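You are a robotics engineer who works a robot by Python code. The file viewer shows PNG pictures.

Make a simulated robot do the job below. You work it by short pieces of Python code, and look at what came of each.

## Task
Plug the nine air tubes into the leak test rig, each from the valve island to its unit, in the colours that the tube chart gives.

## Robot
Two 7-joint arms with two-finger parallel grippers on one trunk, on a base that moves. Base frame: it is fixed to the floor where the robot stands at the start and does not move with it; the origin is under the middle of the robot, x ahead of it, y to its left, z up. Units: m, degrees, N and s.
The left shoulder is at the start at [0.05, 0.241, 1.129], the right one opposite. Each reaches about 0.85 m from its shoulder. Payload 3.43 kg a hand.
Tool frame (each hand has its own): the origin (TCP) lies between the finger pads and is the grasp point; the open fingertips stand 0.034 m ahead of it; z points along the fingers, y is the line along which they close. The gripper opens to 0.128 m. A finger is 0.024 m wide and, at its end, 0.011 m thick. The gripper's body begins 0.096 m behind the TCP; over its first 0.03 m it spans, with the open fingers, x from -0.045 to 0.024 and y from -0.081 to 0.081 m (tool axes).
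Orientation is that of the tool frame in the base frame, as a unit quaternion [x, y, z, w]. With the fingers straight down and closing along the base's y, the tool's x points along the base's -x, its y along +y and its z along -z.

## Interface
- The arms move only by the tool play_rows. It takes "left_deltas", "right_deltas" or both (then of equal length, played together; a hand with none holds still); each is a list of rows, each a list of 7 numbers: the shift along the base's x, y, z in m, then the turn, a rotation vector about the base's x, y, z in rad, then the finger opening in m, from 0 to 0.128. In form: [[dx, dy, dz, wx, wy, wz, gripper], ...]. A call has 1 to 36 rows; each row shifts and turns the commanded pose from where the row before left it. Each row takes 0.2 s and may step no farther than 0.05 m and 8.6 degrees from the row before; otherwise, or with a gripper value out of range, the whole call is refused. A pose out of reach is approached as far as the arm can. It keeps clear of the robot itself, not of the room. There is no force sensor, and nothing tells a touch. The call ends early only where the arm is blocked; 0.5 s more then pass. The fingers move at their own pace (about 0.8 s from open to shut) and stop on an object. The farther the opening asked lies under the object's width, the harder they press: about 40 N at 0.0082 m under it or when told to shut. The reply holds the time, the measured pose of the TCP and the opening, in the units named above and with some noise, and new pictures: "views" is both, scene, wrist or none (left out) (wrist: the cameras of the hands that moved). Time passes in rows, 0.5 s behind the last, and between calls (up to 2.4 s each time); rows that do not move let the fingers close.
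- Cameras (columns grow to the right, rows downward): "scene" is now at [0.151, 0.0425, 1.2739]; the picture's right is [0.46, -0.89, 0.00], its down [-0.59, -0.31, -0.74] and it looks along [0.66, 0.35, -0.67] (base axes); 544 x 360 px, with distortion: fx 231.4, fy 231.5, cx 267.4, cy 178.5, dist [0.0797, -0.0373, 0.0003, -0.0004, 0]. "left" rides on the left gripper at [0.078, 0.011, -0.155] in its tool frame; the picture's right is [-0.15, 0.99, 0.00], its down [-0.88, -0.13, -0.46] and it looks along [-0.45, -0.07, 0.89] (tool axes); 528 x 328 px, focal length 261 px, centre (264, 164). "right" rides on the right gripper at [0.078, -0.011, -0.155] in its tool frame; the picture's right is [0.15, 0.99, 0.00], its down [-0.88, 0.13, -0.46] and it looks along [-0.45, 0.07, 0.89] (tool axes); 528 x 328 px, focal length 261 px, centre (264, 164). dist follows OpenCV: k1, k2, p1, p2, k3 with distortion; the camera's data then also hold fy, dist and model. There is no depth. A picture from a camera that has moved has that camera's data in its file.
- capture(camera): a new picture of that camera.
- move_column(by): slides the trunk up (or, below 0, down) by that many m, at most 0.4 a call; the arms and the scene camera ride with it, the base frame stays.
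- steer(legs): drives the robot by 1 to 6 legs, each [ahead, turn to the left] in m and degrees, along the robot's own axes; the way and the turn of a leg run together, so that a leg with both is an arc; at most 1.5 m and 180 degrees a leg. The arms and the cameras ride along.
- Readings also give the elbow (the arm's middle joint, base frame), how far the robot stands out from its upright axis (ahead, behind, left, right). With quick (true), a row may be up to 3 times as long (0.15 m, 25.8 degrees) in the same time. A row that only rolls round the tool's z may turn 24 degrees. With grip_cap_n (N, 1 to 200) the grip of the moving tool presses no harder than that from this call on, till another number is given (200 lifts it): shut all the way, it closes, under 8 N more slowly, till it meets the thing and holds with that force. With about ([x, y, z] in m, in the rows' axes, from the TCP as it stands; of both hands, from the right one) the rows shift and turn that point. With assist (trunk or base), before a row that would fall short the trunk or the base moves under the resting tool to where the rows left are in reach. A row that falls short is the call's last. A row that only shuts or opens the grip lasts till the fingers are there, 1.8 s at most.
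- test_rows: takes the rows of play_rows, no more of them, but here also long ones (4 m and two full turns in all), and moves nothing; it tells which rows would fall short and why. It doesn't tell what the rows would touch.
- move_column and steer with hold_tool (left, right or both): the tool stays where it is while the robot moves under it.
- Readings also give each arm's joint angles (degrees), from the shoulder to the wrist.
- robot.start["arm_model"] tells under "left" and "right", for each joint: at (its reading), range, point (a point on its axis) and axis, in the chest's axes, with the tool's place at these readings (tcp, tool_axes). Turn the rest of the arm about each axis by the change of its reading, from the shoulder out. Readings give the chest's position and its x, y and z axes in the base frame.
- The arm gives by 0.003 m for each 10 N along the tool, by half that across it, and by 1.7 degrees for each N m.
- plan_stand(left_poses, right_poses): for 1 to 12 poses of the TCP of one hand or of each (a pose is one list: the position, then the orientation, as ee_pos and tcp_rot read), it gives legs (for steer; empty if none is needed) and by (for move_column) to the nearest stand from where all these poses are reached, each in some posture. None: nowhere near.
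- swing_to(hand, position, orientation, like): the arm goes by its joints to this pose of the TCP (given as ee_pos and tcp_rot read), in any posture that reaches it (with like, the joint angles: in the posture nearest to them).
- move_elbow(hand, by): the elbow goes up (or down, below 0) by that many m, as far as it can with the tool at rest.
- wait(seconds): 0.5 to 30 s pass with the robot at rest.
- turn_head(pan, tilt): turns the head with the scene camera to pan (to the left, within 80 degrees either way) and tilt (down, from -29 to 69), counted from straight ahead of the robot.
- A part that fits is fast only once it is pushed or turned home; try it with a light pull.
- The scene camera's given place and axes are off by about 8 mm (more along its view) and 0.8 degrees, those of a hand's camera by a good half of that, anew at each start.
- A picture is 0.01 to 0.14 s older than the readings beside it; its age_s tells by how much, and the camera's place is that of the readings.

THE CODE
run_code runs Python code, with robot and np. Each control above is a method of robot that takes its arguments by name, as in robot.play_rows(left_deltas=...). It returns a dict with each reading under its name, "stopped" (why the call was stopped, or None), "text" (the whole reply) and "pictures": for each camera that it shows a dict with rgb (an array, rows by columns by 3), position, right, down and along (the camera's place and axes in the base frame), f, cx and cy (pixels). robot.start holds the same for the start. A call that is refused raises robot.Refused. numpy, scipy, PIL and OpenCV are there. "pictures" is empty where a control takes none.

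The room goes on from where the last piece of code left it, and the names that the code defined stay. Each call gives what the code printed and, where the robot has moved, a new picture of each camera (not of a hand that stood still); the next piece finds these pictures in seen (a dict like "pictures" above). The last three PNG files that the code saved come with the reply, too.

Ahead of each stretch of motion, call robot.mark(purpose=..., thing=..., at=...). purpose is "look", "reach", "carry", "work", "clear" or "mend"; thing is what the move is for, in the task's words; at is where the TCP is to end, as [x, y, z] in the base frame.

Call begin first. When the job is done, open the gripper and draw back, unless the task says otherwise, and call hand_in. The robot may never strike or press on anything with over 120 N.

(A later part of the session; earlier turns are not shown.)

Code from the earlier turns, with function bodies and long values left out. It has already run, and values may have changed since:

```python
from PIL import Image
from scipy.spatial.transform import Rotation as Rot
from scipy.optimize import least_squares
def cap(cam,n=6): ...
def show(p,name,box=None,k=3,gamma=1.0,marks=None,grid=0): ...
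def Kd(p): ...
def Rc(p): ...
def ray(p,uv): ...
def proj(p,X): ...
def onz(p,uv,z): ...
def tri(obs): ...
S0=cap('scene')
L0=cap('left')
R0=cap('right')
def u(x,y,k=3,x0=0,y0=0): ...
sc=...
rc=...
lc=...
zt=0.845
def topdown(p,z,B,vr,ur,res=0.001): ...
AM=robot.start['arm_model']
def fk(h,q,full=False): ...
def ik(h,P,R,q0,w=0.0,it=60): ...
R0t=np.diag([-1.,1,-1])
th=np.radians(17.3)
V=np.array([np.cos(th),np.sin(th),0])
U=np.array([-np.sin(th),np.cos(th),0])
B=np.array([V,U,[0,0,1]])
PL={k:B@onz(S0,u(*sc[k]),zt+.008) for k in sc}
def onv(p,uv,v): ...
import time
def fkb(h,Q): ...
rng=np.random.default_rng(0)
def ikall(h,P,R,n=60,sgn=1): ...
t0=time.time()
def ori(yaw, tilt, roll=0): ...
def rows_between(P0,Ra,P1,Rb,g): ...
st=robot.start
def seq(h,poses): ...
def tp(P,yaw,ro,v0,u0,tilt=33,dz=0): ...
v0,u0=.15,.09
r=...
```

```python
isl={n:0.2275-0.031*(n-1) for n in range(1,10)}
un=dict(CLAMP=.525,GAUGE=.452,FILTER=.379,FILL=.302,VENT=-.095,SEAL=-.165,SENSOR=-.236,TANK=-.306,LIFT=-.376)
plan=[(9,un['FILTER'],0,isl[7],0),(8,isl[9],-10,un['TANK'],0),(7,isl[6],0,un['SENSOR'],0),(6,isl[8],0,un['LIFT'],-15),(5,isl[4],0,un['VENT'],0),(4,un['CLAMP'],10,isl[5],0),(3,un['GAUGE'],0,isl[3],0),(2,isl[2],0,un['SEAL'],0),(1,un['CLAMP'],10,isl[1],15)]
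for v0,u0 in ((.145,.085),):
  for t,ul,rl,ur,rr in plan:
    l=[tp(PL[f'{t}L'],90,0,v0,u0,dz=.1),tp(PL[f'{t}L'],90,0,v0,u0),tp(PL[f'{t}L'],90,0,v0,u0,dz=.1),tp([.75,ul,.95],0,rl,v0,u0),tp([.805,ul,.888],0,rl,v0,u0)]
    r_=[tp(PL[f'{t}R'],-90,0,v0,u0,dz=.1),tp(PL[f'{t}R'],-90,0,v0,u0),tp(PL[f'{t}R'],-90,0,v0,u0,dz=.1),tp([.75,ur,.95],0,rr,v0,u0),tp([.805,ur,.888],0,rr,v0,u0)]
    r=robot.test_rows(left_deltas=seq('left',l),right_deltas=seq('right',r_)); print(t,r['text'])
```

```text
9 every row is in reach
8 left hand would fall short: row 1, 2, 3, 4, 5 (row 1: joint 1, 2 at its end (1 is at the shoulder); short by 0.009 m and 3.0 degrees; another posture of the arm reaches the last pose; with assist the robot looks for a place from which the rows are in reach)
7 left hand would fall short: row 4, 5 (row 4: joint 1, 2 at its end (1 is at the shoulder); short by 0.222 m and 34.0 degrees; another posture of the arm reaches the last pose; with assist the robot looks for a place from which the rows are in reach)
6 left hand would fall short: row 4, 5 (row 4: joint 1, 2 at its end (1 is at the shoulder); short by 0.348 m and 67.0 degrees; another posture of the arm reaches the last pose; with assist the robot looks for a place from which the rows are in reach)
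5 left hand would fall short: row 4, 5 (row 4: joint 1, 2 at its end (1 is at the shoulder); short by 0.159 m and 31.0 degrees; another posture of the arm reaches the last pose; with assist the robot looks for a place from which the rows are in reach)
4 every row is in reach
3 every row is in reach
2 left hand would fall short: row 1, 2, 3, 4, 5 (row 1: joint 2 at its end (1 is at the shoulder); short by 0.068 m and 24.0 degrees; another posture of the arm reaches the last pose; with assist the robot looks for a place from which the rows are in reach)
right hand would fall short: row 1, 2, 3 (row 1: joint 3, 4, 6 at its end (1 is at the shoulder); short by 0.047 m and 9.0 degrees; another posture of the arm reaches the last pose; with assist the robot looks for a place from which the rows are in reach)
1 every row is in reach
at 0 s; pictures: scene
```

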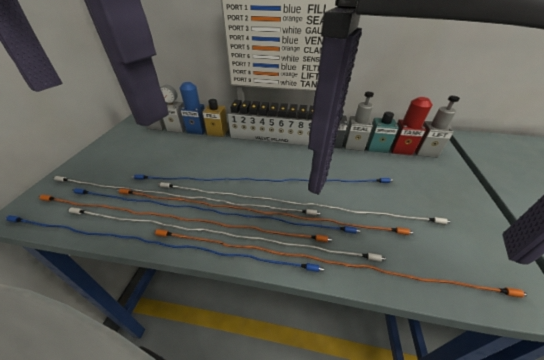

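```python
robot.mark(purpose="reach",thing="air tubes on the bench",at=[0.40,0.22,1.17])
r=robot.steer(legs=[[0,47.5],[0.168,0],[0,-30.4]]); print(r['text'])
r=robot.turn_head(pan=0,tilt=38); print(r['text'])
cur=r
```

```text
time: 5.4
left_ee_pos: [0.2613, 0.4663, 1.2263]
left_tcp_rot: [-0.167, 0.986, 0.0, 0.0]
left_gripper_width: 0.1279
left_joint angles: [4.0, 133.1, 42.8, 107.2, -30.9, 108.6, -135.8]
left_elbow: [0.0018, 0.5706, 1.3509]
right_ee_pos: [0.3946, 0.2295, 1.169]
right_tcp_rot: [-0.168, 0.986, 0.0, 0.0]
right_gripper_width: 0.1281
right_joint angles: [115.2, 7.5, -63.7, 93.3, -60.5, 115.2, -81.6]
right_elbow: [0.5058, -0.0145, 1.2684]
trunk travel left (down, up): [-0.3, 0.101]
robot x, y, heading: [0.1104, 0.1247, 19.4]
stands out: [0.39, 0.28, 0.533, 0.325]
chest position: [0.1074, 0.1245, 1.1285]
chest axes: [[0.9438, 0.3304, -0.0001], [-0.3304, 0.9438, 0.0002], [0.0001, -0.0001, 1.0]]
head pan, tilt: [27.7, 41.9]
time: 6.8
left_ee_pos: [0.2613, 0.4664, 1.2263]
left_tcp_rot: [-0.167, 0.986, 0.0, 0.0]
left_gripper_width: 0.1279
left_joint angles: [4.0, 133.2, 42.9, 107.2, -30.9, 108.6, -135.8]
left_elbow: [0.0018, 0.5706, 1.3509]
right_ee_pos: [0.3945, 0.2295, 1.169]
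right_tcp_rot: [-0.168, 0.986, 0.0, 0.0]
right_gripper_width: 0.1281
right_joint angles: [115.2, 7.5, -63.7, 93.3, -60.5, 115.2, -81.6]
right_elbow: [0.5058, -0.0145, 1.2684]
trunk travel left (down, up): [-0.3, 0.101]
robot x, y, heading: [0.1104, 0.1248, 19.4]
stands out: [0.39, 0.28, 0.533, 0.325]
chest position: [0.1073, 0.1247, 1.1285]
chest axes: [[0.944, 0.3301, 0.0], [-0.3301, 0.944, 0.0], [0.0, 0.0, 1.0]]
head pan, tilt: [-0.1, 38.1]
at 7 s; pictures: scene, right, left
```

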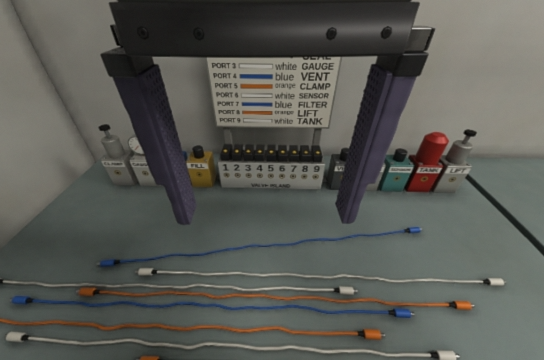

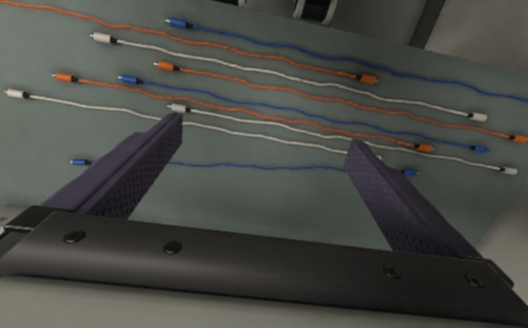

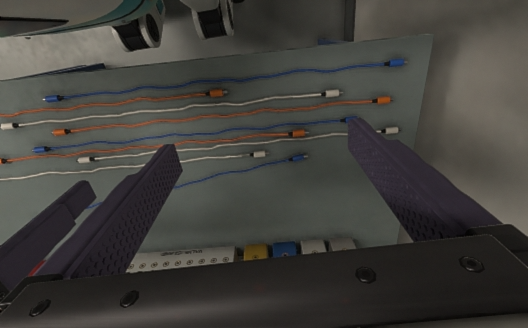

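```python
S1=cap('scene');L1=cap('left');R1=cap('right')
show(S1,'a.png',grid=20);show(L1,'b.png',grid=20,gamma=.8);show(R1,'c.png',grid=20,gamma=.8)
print(S1['position'],L1['position'],R1['position'])
print({k:v for k,v in robot.capture(camera='left').items() if k!='pictures'})
```

```text
[0.2635 0.1793 1.2802] [0.1841 0.4507 1.3823] [0.3251 0.1927 1.3248]
{'stopped': None, 'text': 'taken', 'taken': ''}
at 7 s; pictures: a.png, b.png, c.png
```

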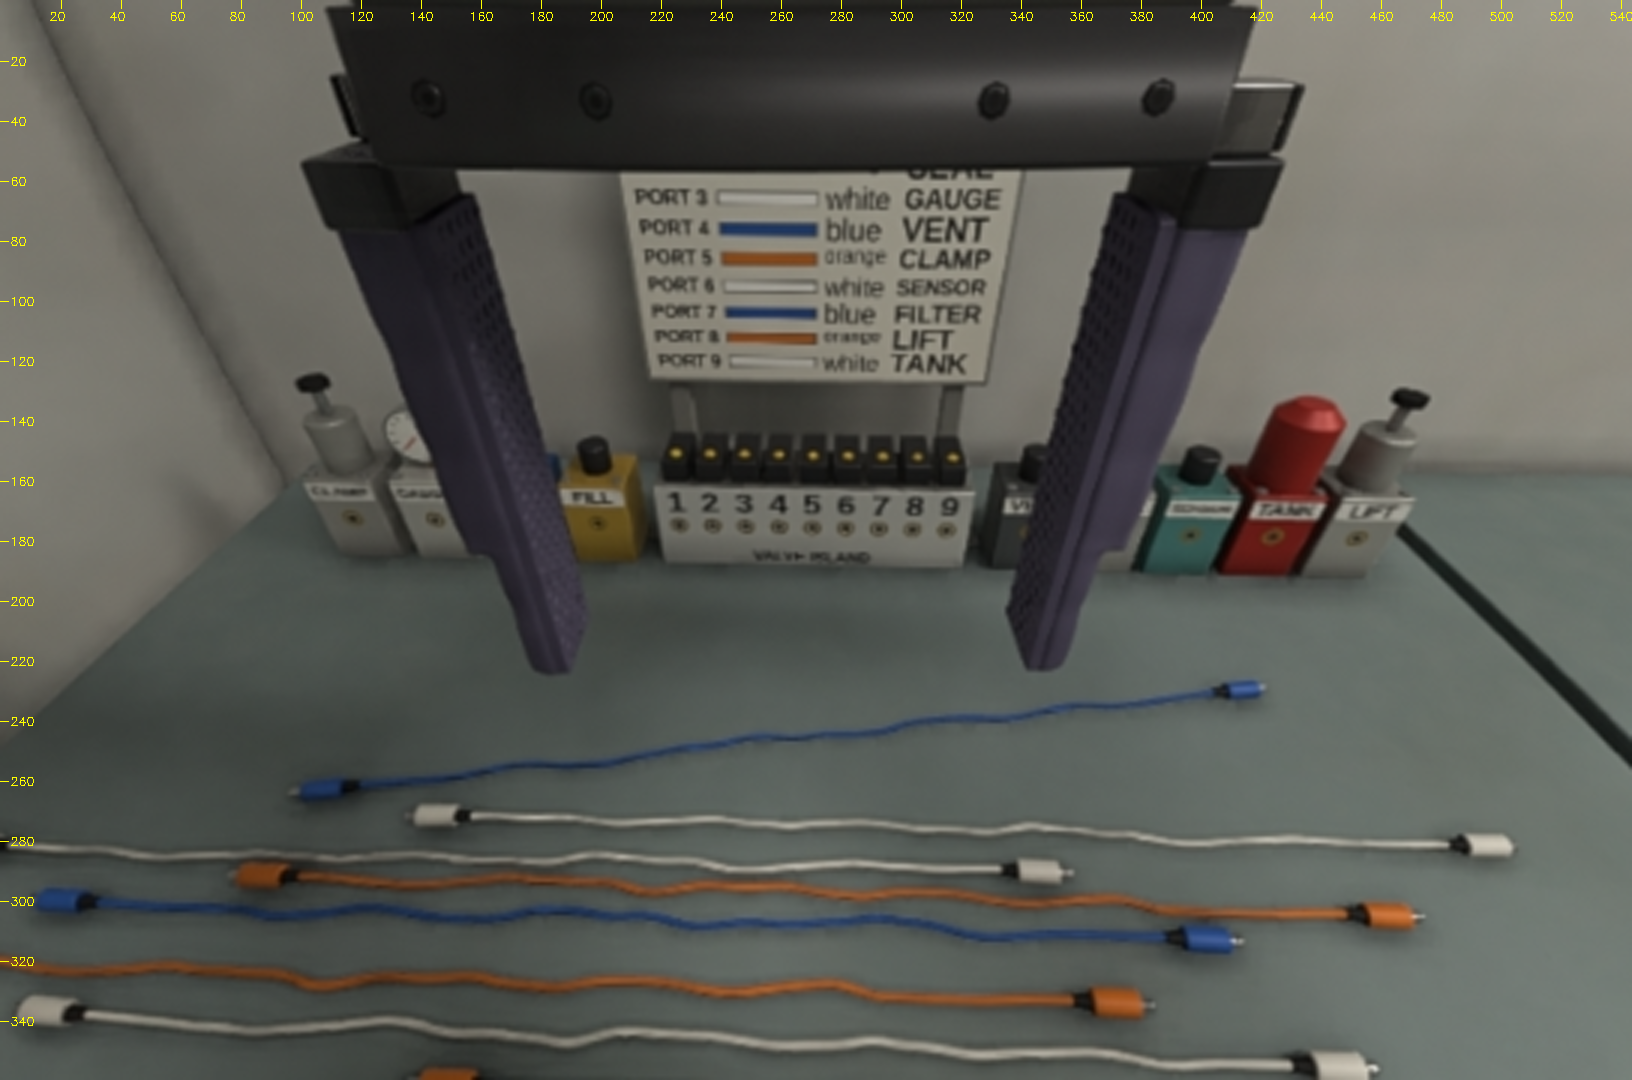

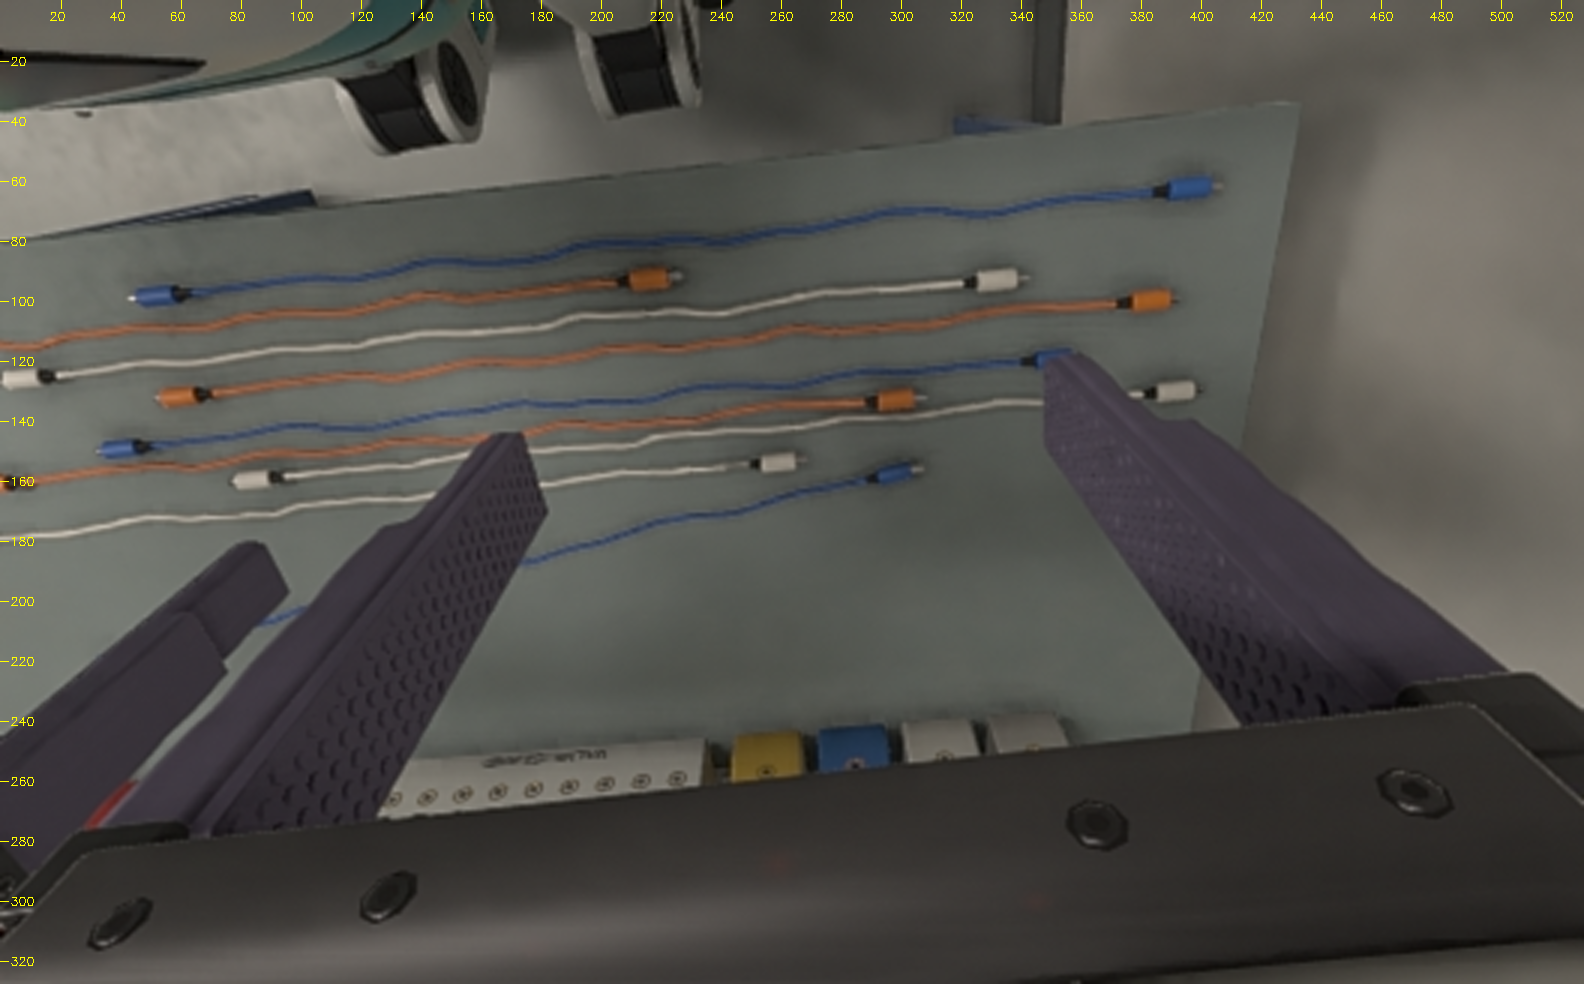

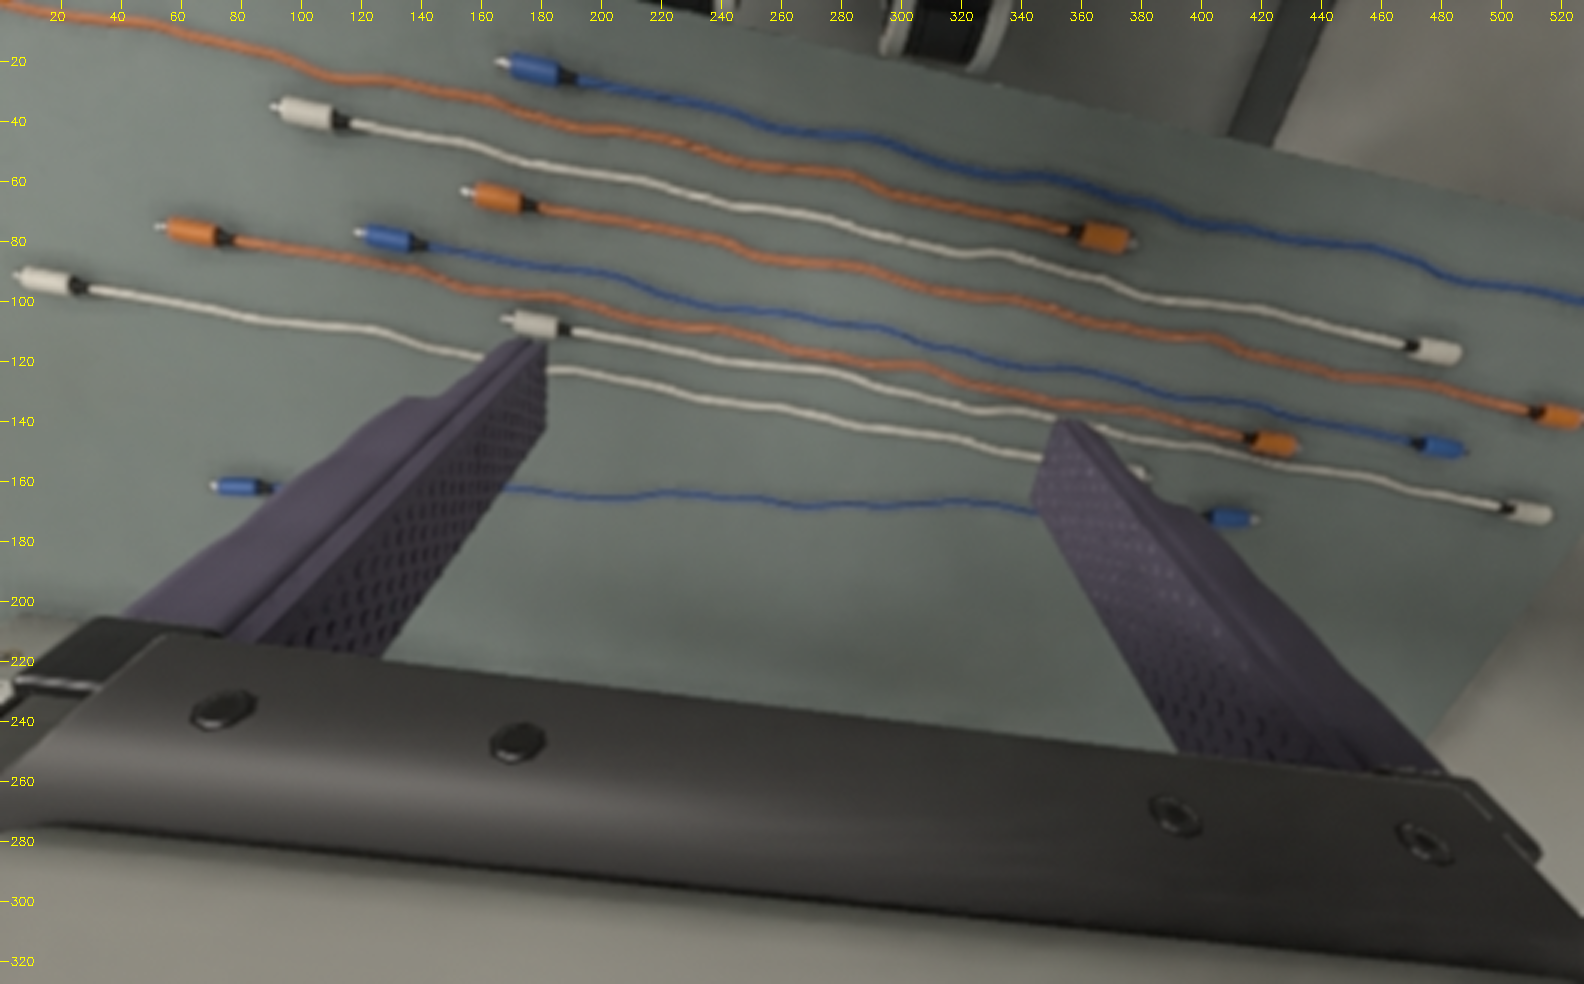

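```python
PICS={};OBS=[]
def addpic(name,cam,p): p['cam']=cam;PICS[name]=p
for n,c,p in (('S0','scene',S0),('L0','left',L0),('R0','right',R0),('S1','scene',S1),('L1','left',L1),('R1','right',R1)): addpic(n,c,p)
def addobs(name,d,sig=0.5,k=3):
    for a,b in d.items(): OBS.append((name,a,u(*b,k=k) if k else np.array(b,float),sig))
addobs('S0',sc);addobs('R0',rc);addobs('L0',lc)
addobs('S1',{'9L':(320,789),'9R':(1244,689),'8L':(436,815),'8R':(1488,845),'7R':(1039,871),'6L':(260,875),'6R':(1390,915),'5L':(58,900),'5R':(1208,939),'4R':(1118,1002),'3L':(43,1010)})
addobs('L1',{'1L':(1191,187),'1R':(156,296),'2L':(649,279),'3L':(997,280),'4L':(1151,301),'4R':(178,397),'5R':(120,449),'6L':(896,401),'7L':(1176,391),'7R':(252,480),'8L':(778,462),'9L':(894,473)})
addobs('R1',{'1R':(535,69),'3R':(307,113),'4R':(498,198),'5R':(390,239),'6R':(192,232),'7R':(535,324),'8R':(46,281),'9R':(237,487),'2L':(1105,238),'3L':(1440,351),'6L':(1276,444),'5L':(1443,447),'7L':(1532,513),'9L':(1231,518)})
addobs('S0',{'GAUGE':(513,359),'FILTER':(575,366),'FILL':(640,372),'p1':(705,378),'p2':(731,381),'p3':(759,384),'p4':(787,387),'p5':(814,389),'p6':(843,392),'p7':(872,394),'p8':(901,397),'SEAL':(1074,412),'SENSOR':(1148,419),'TANK':(1225,425),'LIFT':(1305,430)})
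addobs('S1',{'CLAMP':(353,518),'GAUGE':(435,520),'FILL':(599,523),'p1':(679,525),'p2':(712,526),'p3':(746,526),'p4':(779,527),'p5':(812,528),'p6':(846,528),'p7':(879,529),'p8':(913,530),'p9':(946,530),'SENSOR':(1190,535),'TANK':(1273,537),'LIFT':(1357,538)})
addobs('L1',{'FILTER':(855,765),'FILL':(767,772),'p1':(677,778),'p2':(641,781),'p3':(605,784),'p4':(569,787),'p5':(533,789),'p6':(498,792),'p7':(463,794),'p8':(428,797),'p9':(392,799)})
CAL={c:np.zeros(6) for c in('scene','left','right')}
def cor(p,c=None):
    c=CAL[p['cam']] if c is None else c
    R=Rc(p);U_,_,Vt=np.linalg.svd(R);R=U_@Vt
    q=dict(p);R2=R@Rot.from_rotvec(c[3:]).as_matrix()
    q['position']=p['position']+R@c[:3];q['right'],q['down'],q['along']=R2.T;return q
UN=['CLAMP','GAUGE','FILTER','FILL','VENT','SEAL','SENSOR','TANK','LIFT'];PN=[f'p{i}' for i in range(1,10)]
PT={}
def bundle(verbose=True):
    names=sorted({o[1] for o in OBS});pn=sorted({o[0] for o in OBS})
    for n in names:
        if n not in PT:
            o=[(cor(PICS[a]),uv) for a,b,uv,s in OBS if b==n]
            PT[n]=tri(o)[0] if len(o)>1 else (onv(*o[0],.817) if n in UN+PN else onz(*o[0],.853))
    idx={n:i for i,n in enumerate(names)}
    grp={a:([idx[o[1]] for o in OBS if o[0]==a],np.array([o[2] for o in OBS if o[0]==a]),np.array([o[3] for o in OBS if o[0]==a])) for a in pn}
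    pl=[idx[n] for n in names if n in sc];po=[idx[n] for n in names if n in UN+PN]
    def f(x):
        cal=dict(zip(CAL,x[:18].reshape(3,6)));zp,zo,vo,hd=x[18:22];X=x[22:22+3*len(names)].reshape(-1,3);D=x[22+3*len(names):].reshape(-1,6);r=[]
        for j,a in enumerate(pn):
            i,uv,s=grp[a];r.append(((proj(cor(PICS[a],cal[PICS[a]['cam']]+D[j]),X[i])-uv)/s[:,None]).ravel())
        for c in cal: r.append(cal[c]/(np.r_[[.006]*3,[.010]*3] if c=='scene' else np.r_[[.0035]*3,[.006]*3]))
        r.append((D/np.r_[[.0003]*3,[.001]*3]).ravel())
        r.append((X[pl,2]-zp)/.001);r.append((X[po,2]-zo)/.0005);r.append((X[po,:2]@[np.cos(hd),np.sin(hd)]-vo)/.001)
        return np.concatenate(r)
    x0=np.r_[np.concatenate(list(CAL.values())),.853,.888,.817,th,np.concatenate([PT[n] for n in names]),np.zeros(6*len(pn))]
    s=least_squares(f,x0,x_scale=.001,loss='soft_l1');x=s.x
    for i,c in enumerate(CAL): CAL[c]=x[6*i:6*i+6]
    for n in names: PT[n]=x[22+3*idx[n]:25+3*idx[n]]
    sd=np.sqrt(np.diag(np.linalg.inv(s.jac.T@s.jac)))
    if verbose:
        for i,c in enumerate(CAL): print(c,CAL[c],sd[6*i:6*i+6])
        print('zplug,zport,vport,heading',x[18:21],np.degrees(x[21]),sd[18:22],'rms',np.sqrt(np.mean(s.fun**2)))
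    return x[18:22]
G=bundle()
for n in PT: print(n,B@PT[n])
print('wall',onz(cor(L1),[u(1031,10),u(1033,110)],0)@B.T,onz(cor(R1),[u(1280,5),u(1232,130)],0)@B.T)
print('bench',onz(cor(L1),[u(1298,102),u(1243,440),u(600,178)],G[0]-.008)@B.T)
```

```text
scene [-0.0022 -0.004  -0.0115  0.0011  0.0061  0.0082] [0.0023 0.0028 0.0026 0.0033 0.0028 0.0023]
left [ 0.0029 -0.0036  0.0033 -0.0049  0.0016  0.0007] [0.0021 0.0027 0.0029 0.0037 0.0024 0.0027]
right [-0.0023  0.0005 -0.0011  0.0008  0.0019 -0.0028] [0.0022 0.0025 0.0029 0.0038 0.0025 0.0028]
zplug,zport,vport,heading [0.8616 0.9    0.81  ] 16.519846352631372 [0.0036 0.0038 0.0036 0.0042] rms 0.3222869026575859
1L [0.3904 0.6176 0.8612]
1R [ 0.3817 -0.0487  0.8615]
2L [0.4075 0.2743 0.8618]
2R [ 0.3985 -0.3918  0.8616]
3L [0.4336 0.4992 0.8619]
3R [ 0.4248 -0.1674  0.8615]
4L [0.4587 0.6002 0.8616]
4R [ 0.4499 -0.0668  0.8618]
5L [0.4915 0.5382 0.8616]
5R [ 0.4831 -0.1276  0.8617]
6L [0.5092 0.4295 0.8615]
6R [ 0.4998 -0.2373  0.8616]
7L [0.5247 0.6233 0.8615]
7R [ 0.5176 -0.0433  0.8619]
8L [0.5473 0.3414 0.8616]
8R [ 0.5443 -0.3251  0.8614]
9L [0.5657 0.4251 0.8619]
9R [ 0.6639 -0.2335  0.8616]
CLAMP [0.8173 0.5235 0.9   ]
FILL [0.8144 0.2989 0.8999]
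FILTER [0.8151 0.3743 0.8999]
GAUGE [0.8162 0.4488 0.9   ]
LIFT [ 0.8052 -0.3791  0.9001]
SEAL [ 0.8078 -0.1688  0.9   ]
SENSOR [ 0.8068 -0.239   0.8999]
TANK [ 0.8058 -0.3091  0.8999]
p1 [0.8131 0.2234 0.9   ]
p2 [0.8126 0.1929 0.9   ]
p3 [0.8124 0.1615 0.9   ]
p4 [0.8119 0.1304 0.9   ]
p5 [0.8113 0.0997 0.9   ]
p6 [0.8111 0.0685 0.9   ]
p7 [0.8106 0.0378 0.9   ]
p8 [0.8102 0.0068 0.8999]
p9 [ 0.8096 -0.024   0.9   ]
wall [[0.245  0.7484 0.    ]
 [0.3815 0.7551 0.    ]] [[0.1281 0.7569 0.    ]
 [0.2941 0.7599 0.    ]]
bench [[0.3498 0.6797 0.8536]
 [0.5716 0.6799 0.8536]
 [0.3443 0.2545 0.8536]]
at 7 s; pictures: none, as the robot has not moved
```

```python
def setframe(t):
    global th,V,U,B,HD
    th=t;HD=np.degrees(t);V=np.array([np.cos(th),np.sin(th),0]);U=np.array([-np.sin(th),np.cos(th),0]); B=np.array([V,U,[0,0,1]])
setframe(G[3]);Z=np.array([0,0,1.])
TILT=33
def plugdir(pic,a,b,z=.8616):
    d=onz(cor(pic),b,z)-onz(cor(pic),a,z);return np.degrees(np.arctan2(d@U,d@V))
print(plugdir(S1,u(357,786),u(291,792)),plugdir(L1,u(868,478),u(922,468)),plugdir(S1,u(1214,692),u(1265,687)),plugdir(R1,u(272,488),u(211,486)))
def chest(P,R):
    C=np.array(cur['chest axes']).T;return C.T@(P-np.array(cur['chest position'])),C.T@R
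def gpose(P,yaw,roll=0,tilt=TILT):
    R=ori(HD+yaw,tilt,roll);return P-R[:,2]*0.028,R
Pl,Rl=gpose(PT['9L'],80);Pr,Rr=gpose(PT['9R'],-80)
Pl=Pl+.09*Z;Pr=Pr+.09*Z
print(ikall('left',*chest(Pl,Rl),n=200),ikall('right',*chest(Pr,Rr),n=200))
for q0 in ([90,30,-95,100,-90,90,-20],[70,45,-80,100,-100,90,-40],[50,45,-70,100,-100,90,-40]):
    print(ik('left',*chest(Pl,Rl),q0))
```

```text
97.08831041698393 96.01367725604412 -80.3133676589764 -80.82783628061463
(np.float64(19.574693831134113), array([ 127.8366,   38.925 , -127.4253,  114.5879,  -88.2176,   94.8826,  -37.9281]), array([0.2558, 0.4236, 0.1444])) (np.float64(18.984333959682644), array([ 119.4676,   33.7894, -124.178 ,   92.8758,  -90.109 ,   96.0157,  -46.7847]), array([ 0.2878, -0.3999,  0.1215]))
(array([ 107.2784,   45.9958, -102.0815,  114.5851,  -99.0487,  112.0277,  -39.0449]), np.float64(4.861988675450369e-16), array([0.2703, 0.4505, 0.0641]), np.float64(2.9722917440108887))
(array([ 103.1001,   46.4834,  -97.0832,  114.5845, -101.1205,  115.    ,  -39.6218]), np.float64(3.714372506338437e-06), array([0.2725, 0.4523, 0.0492]), np.float64(0.0))
(array([ 103.0994,   46.4835,  -97.0824,  114.5845, -101.1209,  115.    ,  -39.6219]), np.float64(7.36569316047656e-06), array([0.2725, 0.4523, 0.0492]), np.float64(0.0))
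at 7 s; pictures: none, as the robot has not moved
```

```python
PT.setdefault('VENT',(np.array([.810,-.0988,.9]))@B)
def ikbest(h,P,R,n=120):
    rg=np.array(AM[h]['range']).copy();rg[1,1]=95;lo=np.array([-20,0,-120,30,-140,30,-140]);hi=np.array([120,80,20,120,0,100,0])
    Q=lo+(hi-lo)*rng.random((n,7))
    for i in range(30):
        p,r,pts,axs=fkb(h,Q)
        e=np.c_[P-p,0.3*Rot.from_matrix(R@r.transpose(0,2,1)).as_rotvec()]
        J=np.concatenate([np.cross(axs,p[:,None]-pts),0.3*axs],2).transpose(0,2,1)
        dq=np.einsum('nji,nj->ni',J,np.linalg.solve(J@J.transpose(0,2,1)+1e-4*np.eye(6),e[...,None])[...,0])
        dq*=np.minimum(1,0.5/np.maximum(1e-9,abs(dq).max(1)))[:,None];Q=Q+np.degrees(dq)
    M=np.minimum(Q-rg[:,0],rg[:,1]-Q);mg=M.min(1);mg[(np.linalg.norm(e,axis=1)>5e-4)|(Q[:,5]<0)]=-99
    i=mg.argmax();return mg[i],Q[i],pts[i,3],M[i].argmin()+1
for tilt in (28,33):
  for dz in (0,.085):
    print('tilt',tilt,'dz',dz)
    for h,ps in (('left',[(f'{k}L',90,0) for k in range(1,10)]+[('CLAMP',0,10),('GAUGE',0,0),('p8',0,0),('p9',0,-10)]),('right',[(f'{k}R',-90,0) for k in range(1,10)]+[('LIFT',0,-15),('TANK',0,0),('p3',0,0),('p1',0,15)])):
        o=[]
        for k,yaw,ro in ps:
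            P,R=gpose(PT[k]-(yaw==0)*V*.015,yaw,ro,tilt);mg,q,el,j=ikbest(h,*chest(P-dz*Z,R));o.append(f'{k}:{mg:.0f}/J{j}/{el[2]:.2f}')
        print('  ',' '.join(o))
```

```text
tilt 28 dz 0
   1L:8/J6/-0.05 2L:13/J4/0.05 3L:6/J4/-0.00 4L:10/J2/-0.03 5L:19/J6/0.04 6L:19/J6/0.07 7L:19/J2/0.03 8L:24/J3/0.10 9L:23/J6/0.08 CLAMP:14/J7/0.07 GAUGE:19/J7/0.04 p8:8/J2/0.00 p9:10/J2/-0.00
   1R:14/J4/0.22 2R:1/J6/-0.06 3R:6/J4/0.16 4R:22/J4/0.14 5R:21/J4/0.12 6R:17/J4/0.09 7R:27/J6/0.11 8R:19/J6/0.05 9R:23/J6/0.06 LIFT:19/J7/0.06 TANK:19/J7/0.05 p3:16/J2/0.00 p1:15/J2/-0.00
tilt 28 dz 0.085
   1L:13/J4/-0.11 2L:18/J4/-0.01 3L:11/J4/-0.06 4L:17/J2/-0.07 5L:24/J4/-0.00 6L:24/J3/0.02 7L:22/J2/0.00 8L:26/J3/0.02 9L:24/J6/0.01 CLAMP:18/J7/0.03 GAUGE:22/J7/0.03 p8:6/J2/-0.05 p9:9/J2/-0.05
   1R:19/J4/0.07 2R:7/J4/-0.09 3R:11/J4/0.06 4R:26/J4/0.03 5R:23/J3/0.03 6R:21/J4/0.02 7R:25/J3/0.04 8R:26/J6/0.01 9R:28/J3/0.01 LIFT:24/J7/0.02 TANK:22/J7/0.02 p3:15/J2/-0.05 p1:14/J2/-0.05
tilt 33 dz 0
   1L:6/J4/-0.04 2L:16/J4/0.08 3L:6/J4/0.03 4L:12/J3/0.02 5L:17/J6/0.05 6L:16/J3/0.10 7L:21/J6/0.03 8L:21/J6/0.09 9L:20/J6/0.08 CLAMP:19/J7/0.06 GAUGE:25/J7/0.05 p8:11/J2/-0.01 p9:13/J2/-0.01
   1R:18/J4/0.17 2R:-0/J6/-0.05 3R:8/J4/0.16 4R:23/J3/0.14 5R:22/J6/0.10 6R:17/J6/0.08 7R:24/J3/0.12 8R:18/J6/0.06 9R:22/J6/0.07 LIFT:22/J7/0.04 TANK:24/J7/0.04 p3:18/J2/-0.00 p1:17/J2/-0.01
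tilt 33 dz 0.085
   1L:12/J4/-0.05 2L:21/J4/0.01 3L:12/J4/-0.03 4L:17/J2/0.00 5L:22/J3/0.01 6L:21/J3/0.02 7L:25/J2/0.00 8L:23/J3/0.03 9L:23/J6/0.01 CLAMP:24/J7/0.01 GAUGE:29/J7/0.01 p8:10/J2/-0.06 p9:12/J2/-0.06
   1R:23/J4/0.02 2R:7/J4/-0.04 3R:14/J4/0.03 4R:24/J3/0.03 5R:22/J6/0.02 6R:21/J6/0.02 7R:23/J3/0.03 8R:22/J3/0.01 9R:25/J3/0.01 LIFT:29/J7/0.01 TANK:29/J7/0.01 p3:17/J2/-0.06 p1:16/J2/-0.06
at 7 s; pictures: none, as the robot has not moved
```

```python
q1=ikbest('left',*chest(Pl-.08*Z,Rl),n=300)[1];print(q1)
qa=np.array(cur['left_joint angles'])
C=np.array(cur['chest axes']).T;cp=np.array(cur['chest position'])+.08*Z
for t in np.linspace(0,1,9):
    p,r,pts,axs=fk('left',qa+(q1-qa)*t,True);print(round(t,2),B@(C@p+cp),B@(C@pts[3]+cp),B@(C@pts[5]+cp))
from scipy.spatial.transform import Slerp
from scipy.interpolate import CubicSpline,PchipInterpolator
def meas(h,r=None):
    r=r or cur;return np.array(r[h+'_ee_pos']),Rot.from_quat(r[h+'_tcp_rot']).as_matrix()
```

```text
[ 113.2636   40.0292 -125.1264  114.83    -99.5458   93.0234  -31.7757]
0.0 [0.3815 0.372  1.3073] [0.1654 0.5487 1.4311] [0.381  0.3718 1.5433]
0.12 [0.3941 0.4525 1.2743] [0.1308 0.5907 1.3747] [0.3775 0.4821 1.5078]
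0.25 [0.4076 0.5002 1.2127] [0.1248 0.6215 1.3092] [0.3877 0.558  1.4406]
0.38 [0.4312 0.505  1.1396] [0.1485 0.6391 1.2484] [0.4212 0.5831 1.362 ]
0.5 [0.4608 0.4739 1.0731] [0.1965 0.6423 1.2049] [0.4701 0.5554 1.2944]
0.62 [0.4871 0.4273 1.0218] [0.2581 0.6314 1.1877] [0.5151 0.4876 1.2483]
0.75 [0.5072 0.3907 0.9858] [0.3203 0.6076 1.1997] [0.5401 0.4033 1.2191]
0.88 [0.5277 0.3849 0.9665] [0.3707 0.5731 1.2383] [0.5429 0.3303 1.1956]
1.0 [0.5572 0.4178 0.9753] [0.3997 0.5301 1.2958] [0.5349 0.2912 1.1732]
at 7 s; pictures: none, as the robot has not moved
```

```python
CMD={};GR={'left':.128,'right':.128}
def sync(h): CMD[h]=meas(h)
def curve(h,wps,g=None,vmax=.042,wmax=7.5,vend=None):
    # smooth path through waypoints; returns a function of s in 0..1 and the rows needed
    Ps=np.array([CMD[h][0]]+[w[0] for w in wps]);Rs=Rot.from_matrix(np.array([CMD[h][1]]+[w[1] for w in wps]))
    d=np.maximum(np.linalg.norm(np.diff(Ps,axis=0),axis=1)/vmax,np.degrees((Rs[1:]*Rs[:-1].inv()).magnitude())/wmax)+1e-6
    t=np.r_[0,np.cumsum(d)]/d.sum();fp=PchipInterpolator(t,Ps@B.T);fr=Slerp(t,Rs)
    return (lambda s:(fp(np.clip(s,0,1))@B,fr(np.clip(s,0,1)))),d.sum()
def ease(n,a=.25):
    x=(np.arange(n)+.5)/n;v=np.minimum(1,np.minimum(x,1-x)/a*.75+.25);return np.r_[0,np.cumsum(v)]/v.sum()
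def mkrows(paths,g=None,n=None,vmax=.042,wmax=7.5):
    cs={h:curve(h,w,vmax=vmax,wmax=wmax) for h,w in paths.items()}
    n=n or max(1,int(np.ceil(max(c[1] for c in cs.values())*1.15)))
    while True:
        out={};ok=True
        for h,(f,_) in cs.items():
            P,R=f(ease(n));dP=np.diff(P,axis=0);dR=(R[1:]*R[:-1].inv()).as_rotvec()
            if np.linalg.norm(dP,axis=1).max()>.049 or np.degrees(np.linalg.norm(dR,axis=1).max())>8.5: ok=False
            gg=(g or {}).get(h,GR[h]);gg=np.full(n,gg) if np.isscalar(gg) else np.array([gg(i,n) for i in range(n)])
            out[h]=np.c_[dP,dR,gg]
        if ok: return out
        n+=1
def rep():
    for h in CMD:
        P,R=meas(h);print(h,'at',B@P,'err mm',(B@(P-CMD[h][0])*1e3).round(1),'deg',np.degrees(B@Rot.from_matrix(R@CMD[h][1].T).as_rotvec()).round(2),'w',cur[h+'_gripper_width'],'q',np.round(cur[h+'_joint angles']).astype(int),'el',(B@cur[h+'_elbow']).round(2))
def play(rows,test=False,quiet=False,**kw):
    global cur
    a={h+'_deltas':np.asarray(v,float).tolist() for h,v in rows.items()}
    if test: return robot.test_rows(**a)['text']
    cur=robot.play_rows(**a,**kw)
    for h,v in rows.items():
        P,R=CMD[h]
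        for row in np.asarray(v): P=P+row[:3];R=Rot.from_rotvec(row[3:6]).as_matrix()@R
        CMD[h]=(P,R);GR[h]=float(v[-1][6])
    if cur['stopped']: print('STOPPED',cur['stopped'])
    if not quiet: print('t',cur['time'],'rows',len(v));rep()
    return cur
def go(paths,g=None,n=None,vmax=.042,wmax=7.5,**kw):
    rows=mkrows(paths,g,n,vmax,wmax);t=play(rows,test=True)
    if 'every row is in reach' not in t: raise Exception(t)
    return play(rows,**kw)
def mark(p,thing,P): robot.mark(purpose=p,thing=thing,at=[float(x) for x in P])
Pl,Rl=gpose(PT['9L'],97.5);Pr,Rr=gpose(PT['9R'],-80.5);Pl=Pl+.09*Z;Pr=Pr+.09*Z
mark('reach','blue air tube, right plug',Pr)
cur=robot.move_column(by=.08);sync('right')
go({'right':[(Pr,Rr)]},g={'right':.04})
q1=ikbest('left',*chest(Pl,Rl),n=300)[1];print(q1)
mark('reach','blue air tube, left plug',Pl)
cur=robot.swing_to(hand='left',position=Pl.tolist(),orientation=Rot.from_matrix(Rl).as_quat().tolist(),like=q1.tolist());CMD['left']=(Pl,Rl)
print(cur['text']);rep()
```

```text
t 11.8 rows 14
right at [ 0.6673 -0.2089  0.9757] err mm [2.7 0.5 0.6] deg [-0.15 -0.24 -0.12] w 0.04 q [ 108   34 -122   93  -98   93  -41] el [ 0.46 -0.3   1.28]
[ 112.877    34.9669 -126.665   104.4592  -89.4635   94.3001  -22.4178]
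time: 17.0
left_ee_pos: [0.4204, 0.5599, 0.975]
left_tcp_rot: [0.804, -0.523, -0.24, -0.154]
left_gripper_width: 0.1279
left_joint angles: [111.1, 36.0, -124.0, 104.3, -90.6, 96.5, -22.6]
left_elbow: [0.2535, 0.6116, 1.2908]
right_ee_pos: [0.6992, -0.0101, 0.9757]
right_tcp_rot: [0.509, 0.812, -0.151, 0.242]
right_gripper_width: 0.04
right_joint angles: [108.1, 34.3, -122.3, 92.6, -98.0, 92.5, -41.4]
right_elbow: [0.5304, -0.154, 1.2815]
trunk travel left (down, up): [-0.38, 0.021]
robot x, y, heading: [0.1104, 0.1248, 19.4]
stands out: [0.573, 0.28, 0.482, 0.475]
chest position: [0.1084, 0.1254, 1.2086]
chest axes: [[0.944, 0.3301, 0.0], [-0.3301, 0.944, 0.0], [0.0, 0.0001, 1.0]]
head pan, tilt: [-0.1, 38.1]
right at [ 0.6675 -0.2085  0.9757] err mm [3.  0.9 0.6] deg [-0.14 -0.09 -0.16] w 0.04 q [ 108   34 -122   93  -98   92  -41] el [ 0.46 -0.3   1.28]
left at [0.5623 0.4172 0.975 ] err mm [ 0.4 -0.4 -0.3] deg [ 0.09  0.21 -0.05] w 0.1279 q [ 111   36 -124  104  -91   96  -23] el [0.42 0.51 1.29]
at 17 s; pictures: scene, right, left
```

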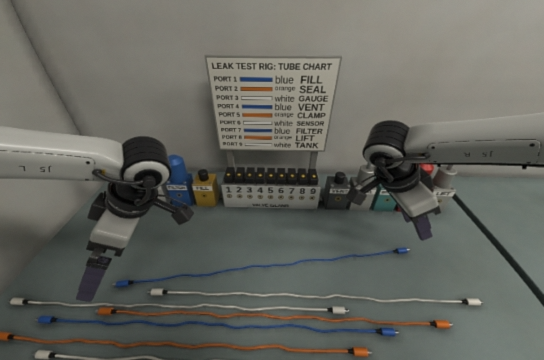

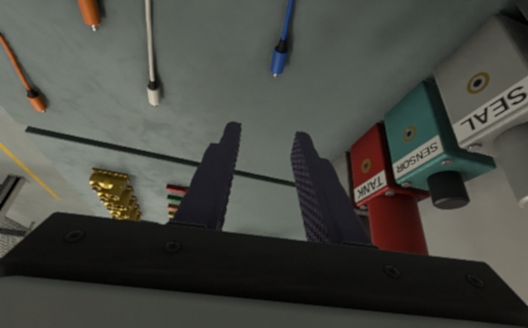

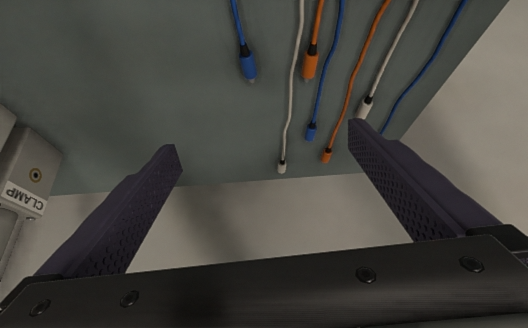

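```python
def snap(n,cams=('scene','left','right'),k=5):
    for c in cams:
        p=cap(c,k)
        if c!='scene': p['tcp']=meas(c);p['w']=cur[c+'_gripper_width']
        addpic(c[0].upper()+str(n),c,p)
snap(2)
show(PICS['S2'],'a.png',grid=20);show(PICS['L2'],'b.png',grid=20,gamma=.7);show(PICS['R2'],'c.png',grid=20,gamma=.7)
for n in('L2','R2'):
    p=PICS[n];P,R=p['tcp'];print(R.T@(p['position']-P),'\n',R.T@Rc(p))
```

```text
[ 0.0774  0.0112 -0.1543] 
 [[-0.1456 -0.8799 -0.4522]
 [ 0.9893 -0.1296 -0.0661]
 [-0.0004 -0.4572  0.8894]]
[ 0.0768 -0.013  -0.1549] 
 [[ 0.1459 -0.8807 -0.4508]
 [ 0.9893  0.1284  0.0694]
 [-0.0033 -0.4561  0.89  ]]
at 17 s; pictures: a.png, b.png, c.png
```

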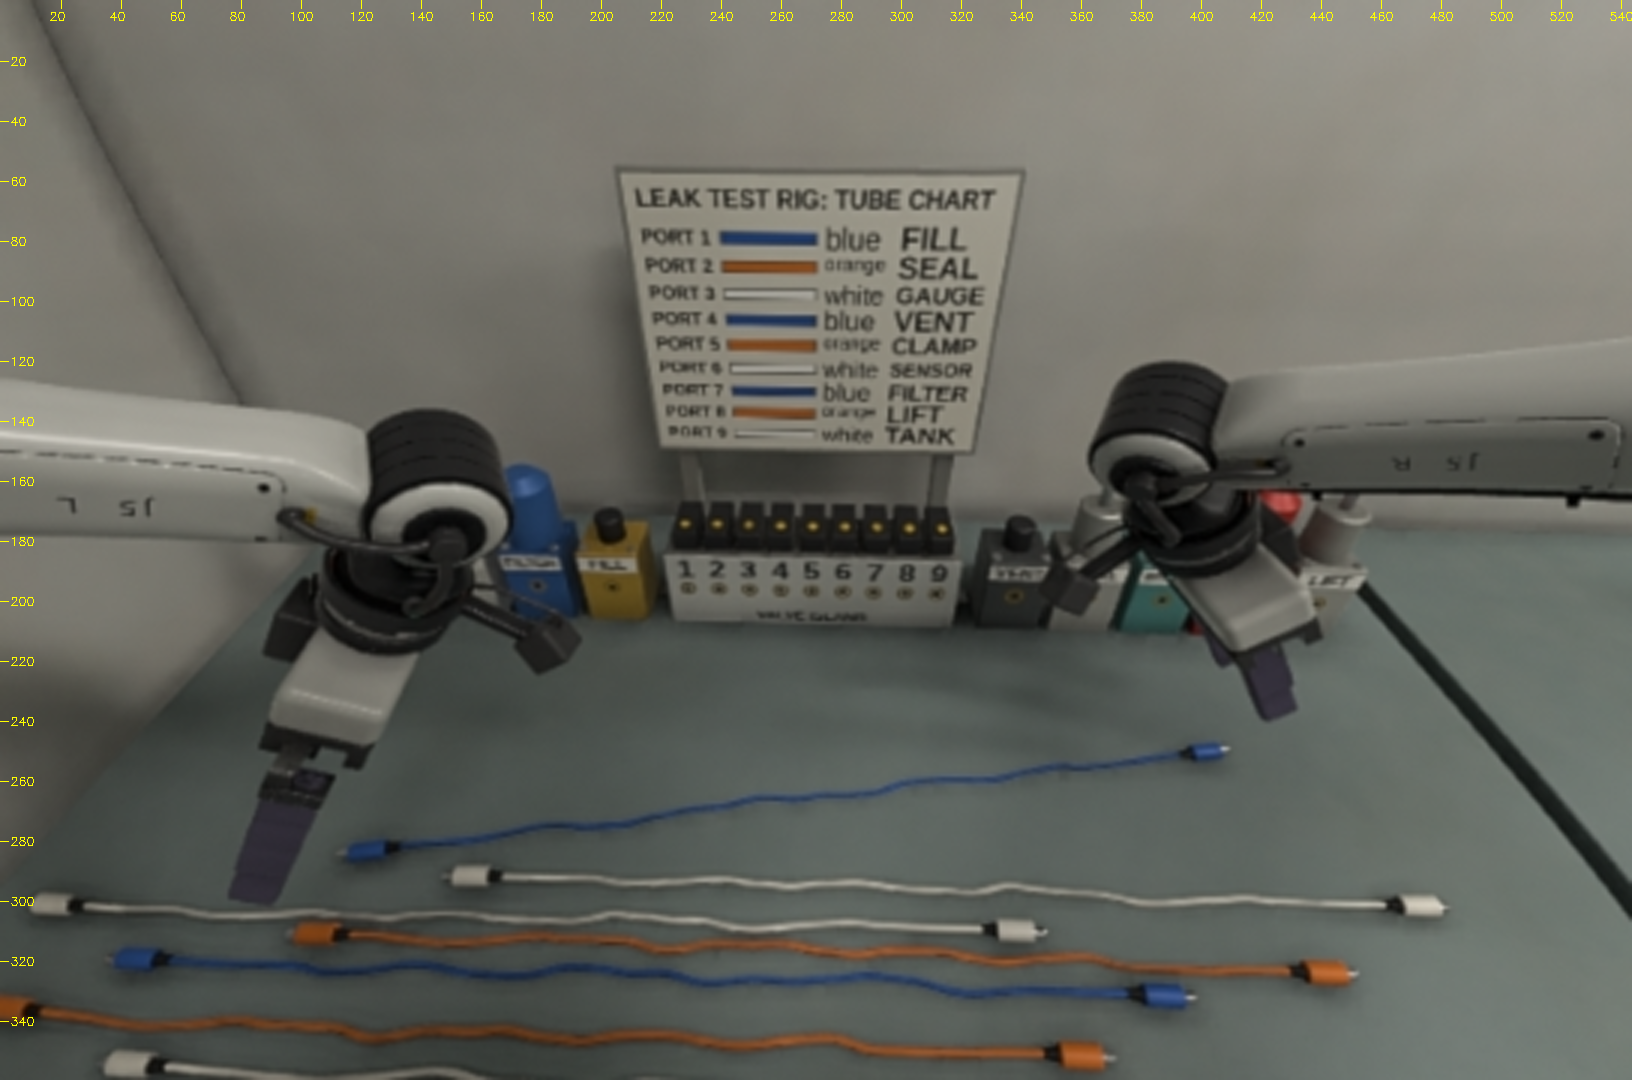

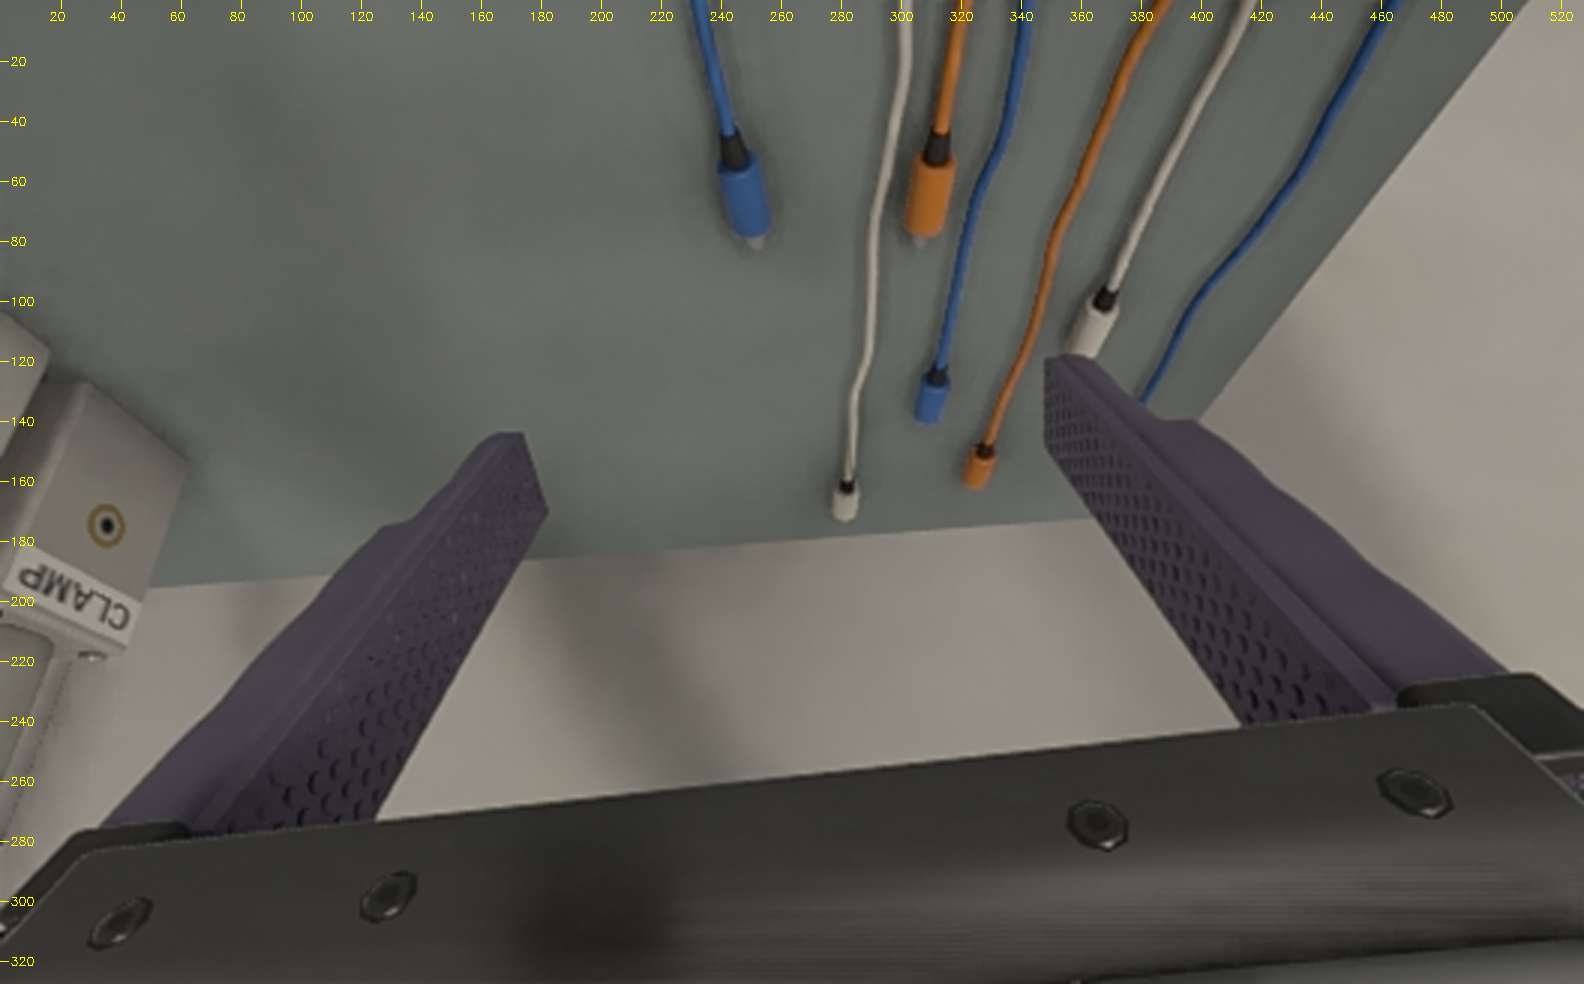

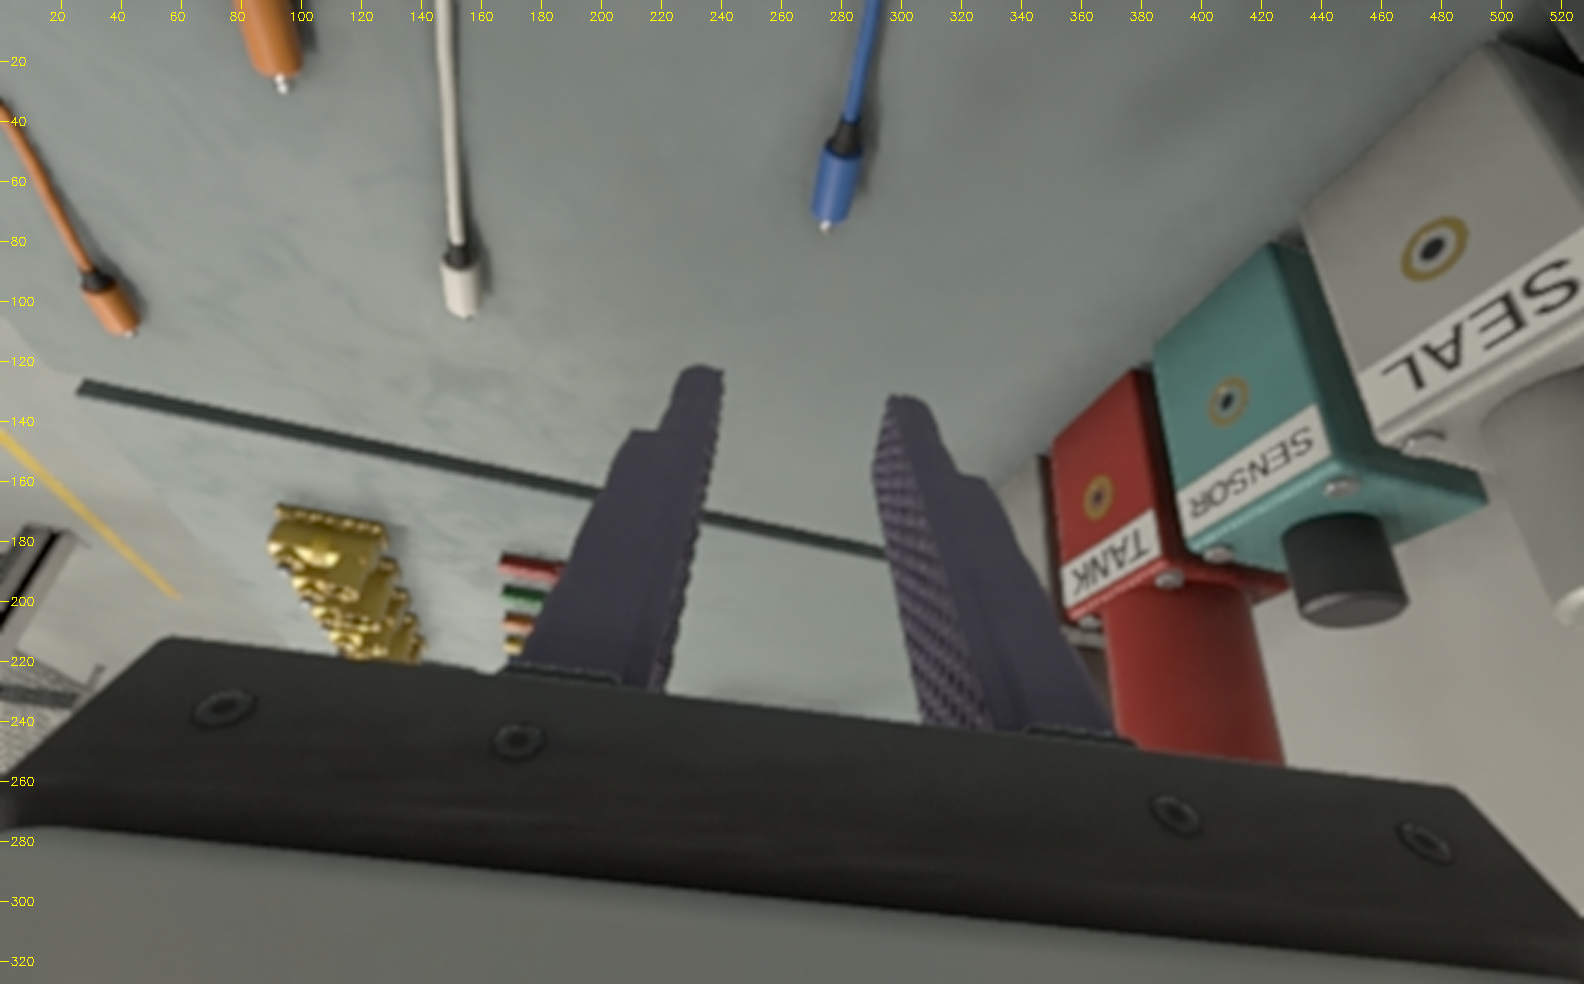

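```python
def tile(items,name,k=8,gamma=.7):
    ims=[show(PICS[n] if isinstance(n,str) else n,None,b,k,gamma,grid=10) for n,b in items];H=max(i.shape[0] for i in ims)
    Image.fromarray(np.hstack([np.pad(i,((0,H-i.shape[0]),(0,4),(0,0))) for i in ims])).save(name)
tile([('L2',(225,30,330,95)),('R2',(255,25,305,90)),('R2',(455,60,500,105))],'a.png')
tile([('L1',(195,80,240,105)),('L1',(315,80,355,105)),('L1',(280,145,315,170)),('R1',(160,10,200,35))],'b.png',k=10)
tile([('L2',(140,105,200,185)),('L2',(335,105,395,185)),('R2',(205,110,330,175))],'c.png',k=6,gamma=.6)
```

```text
at 17 s; pictures: a.png, b.png, c.png
```

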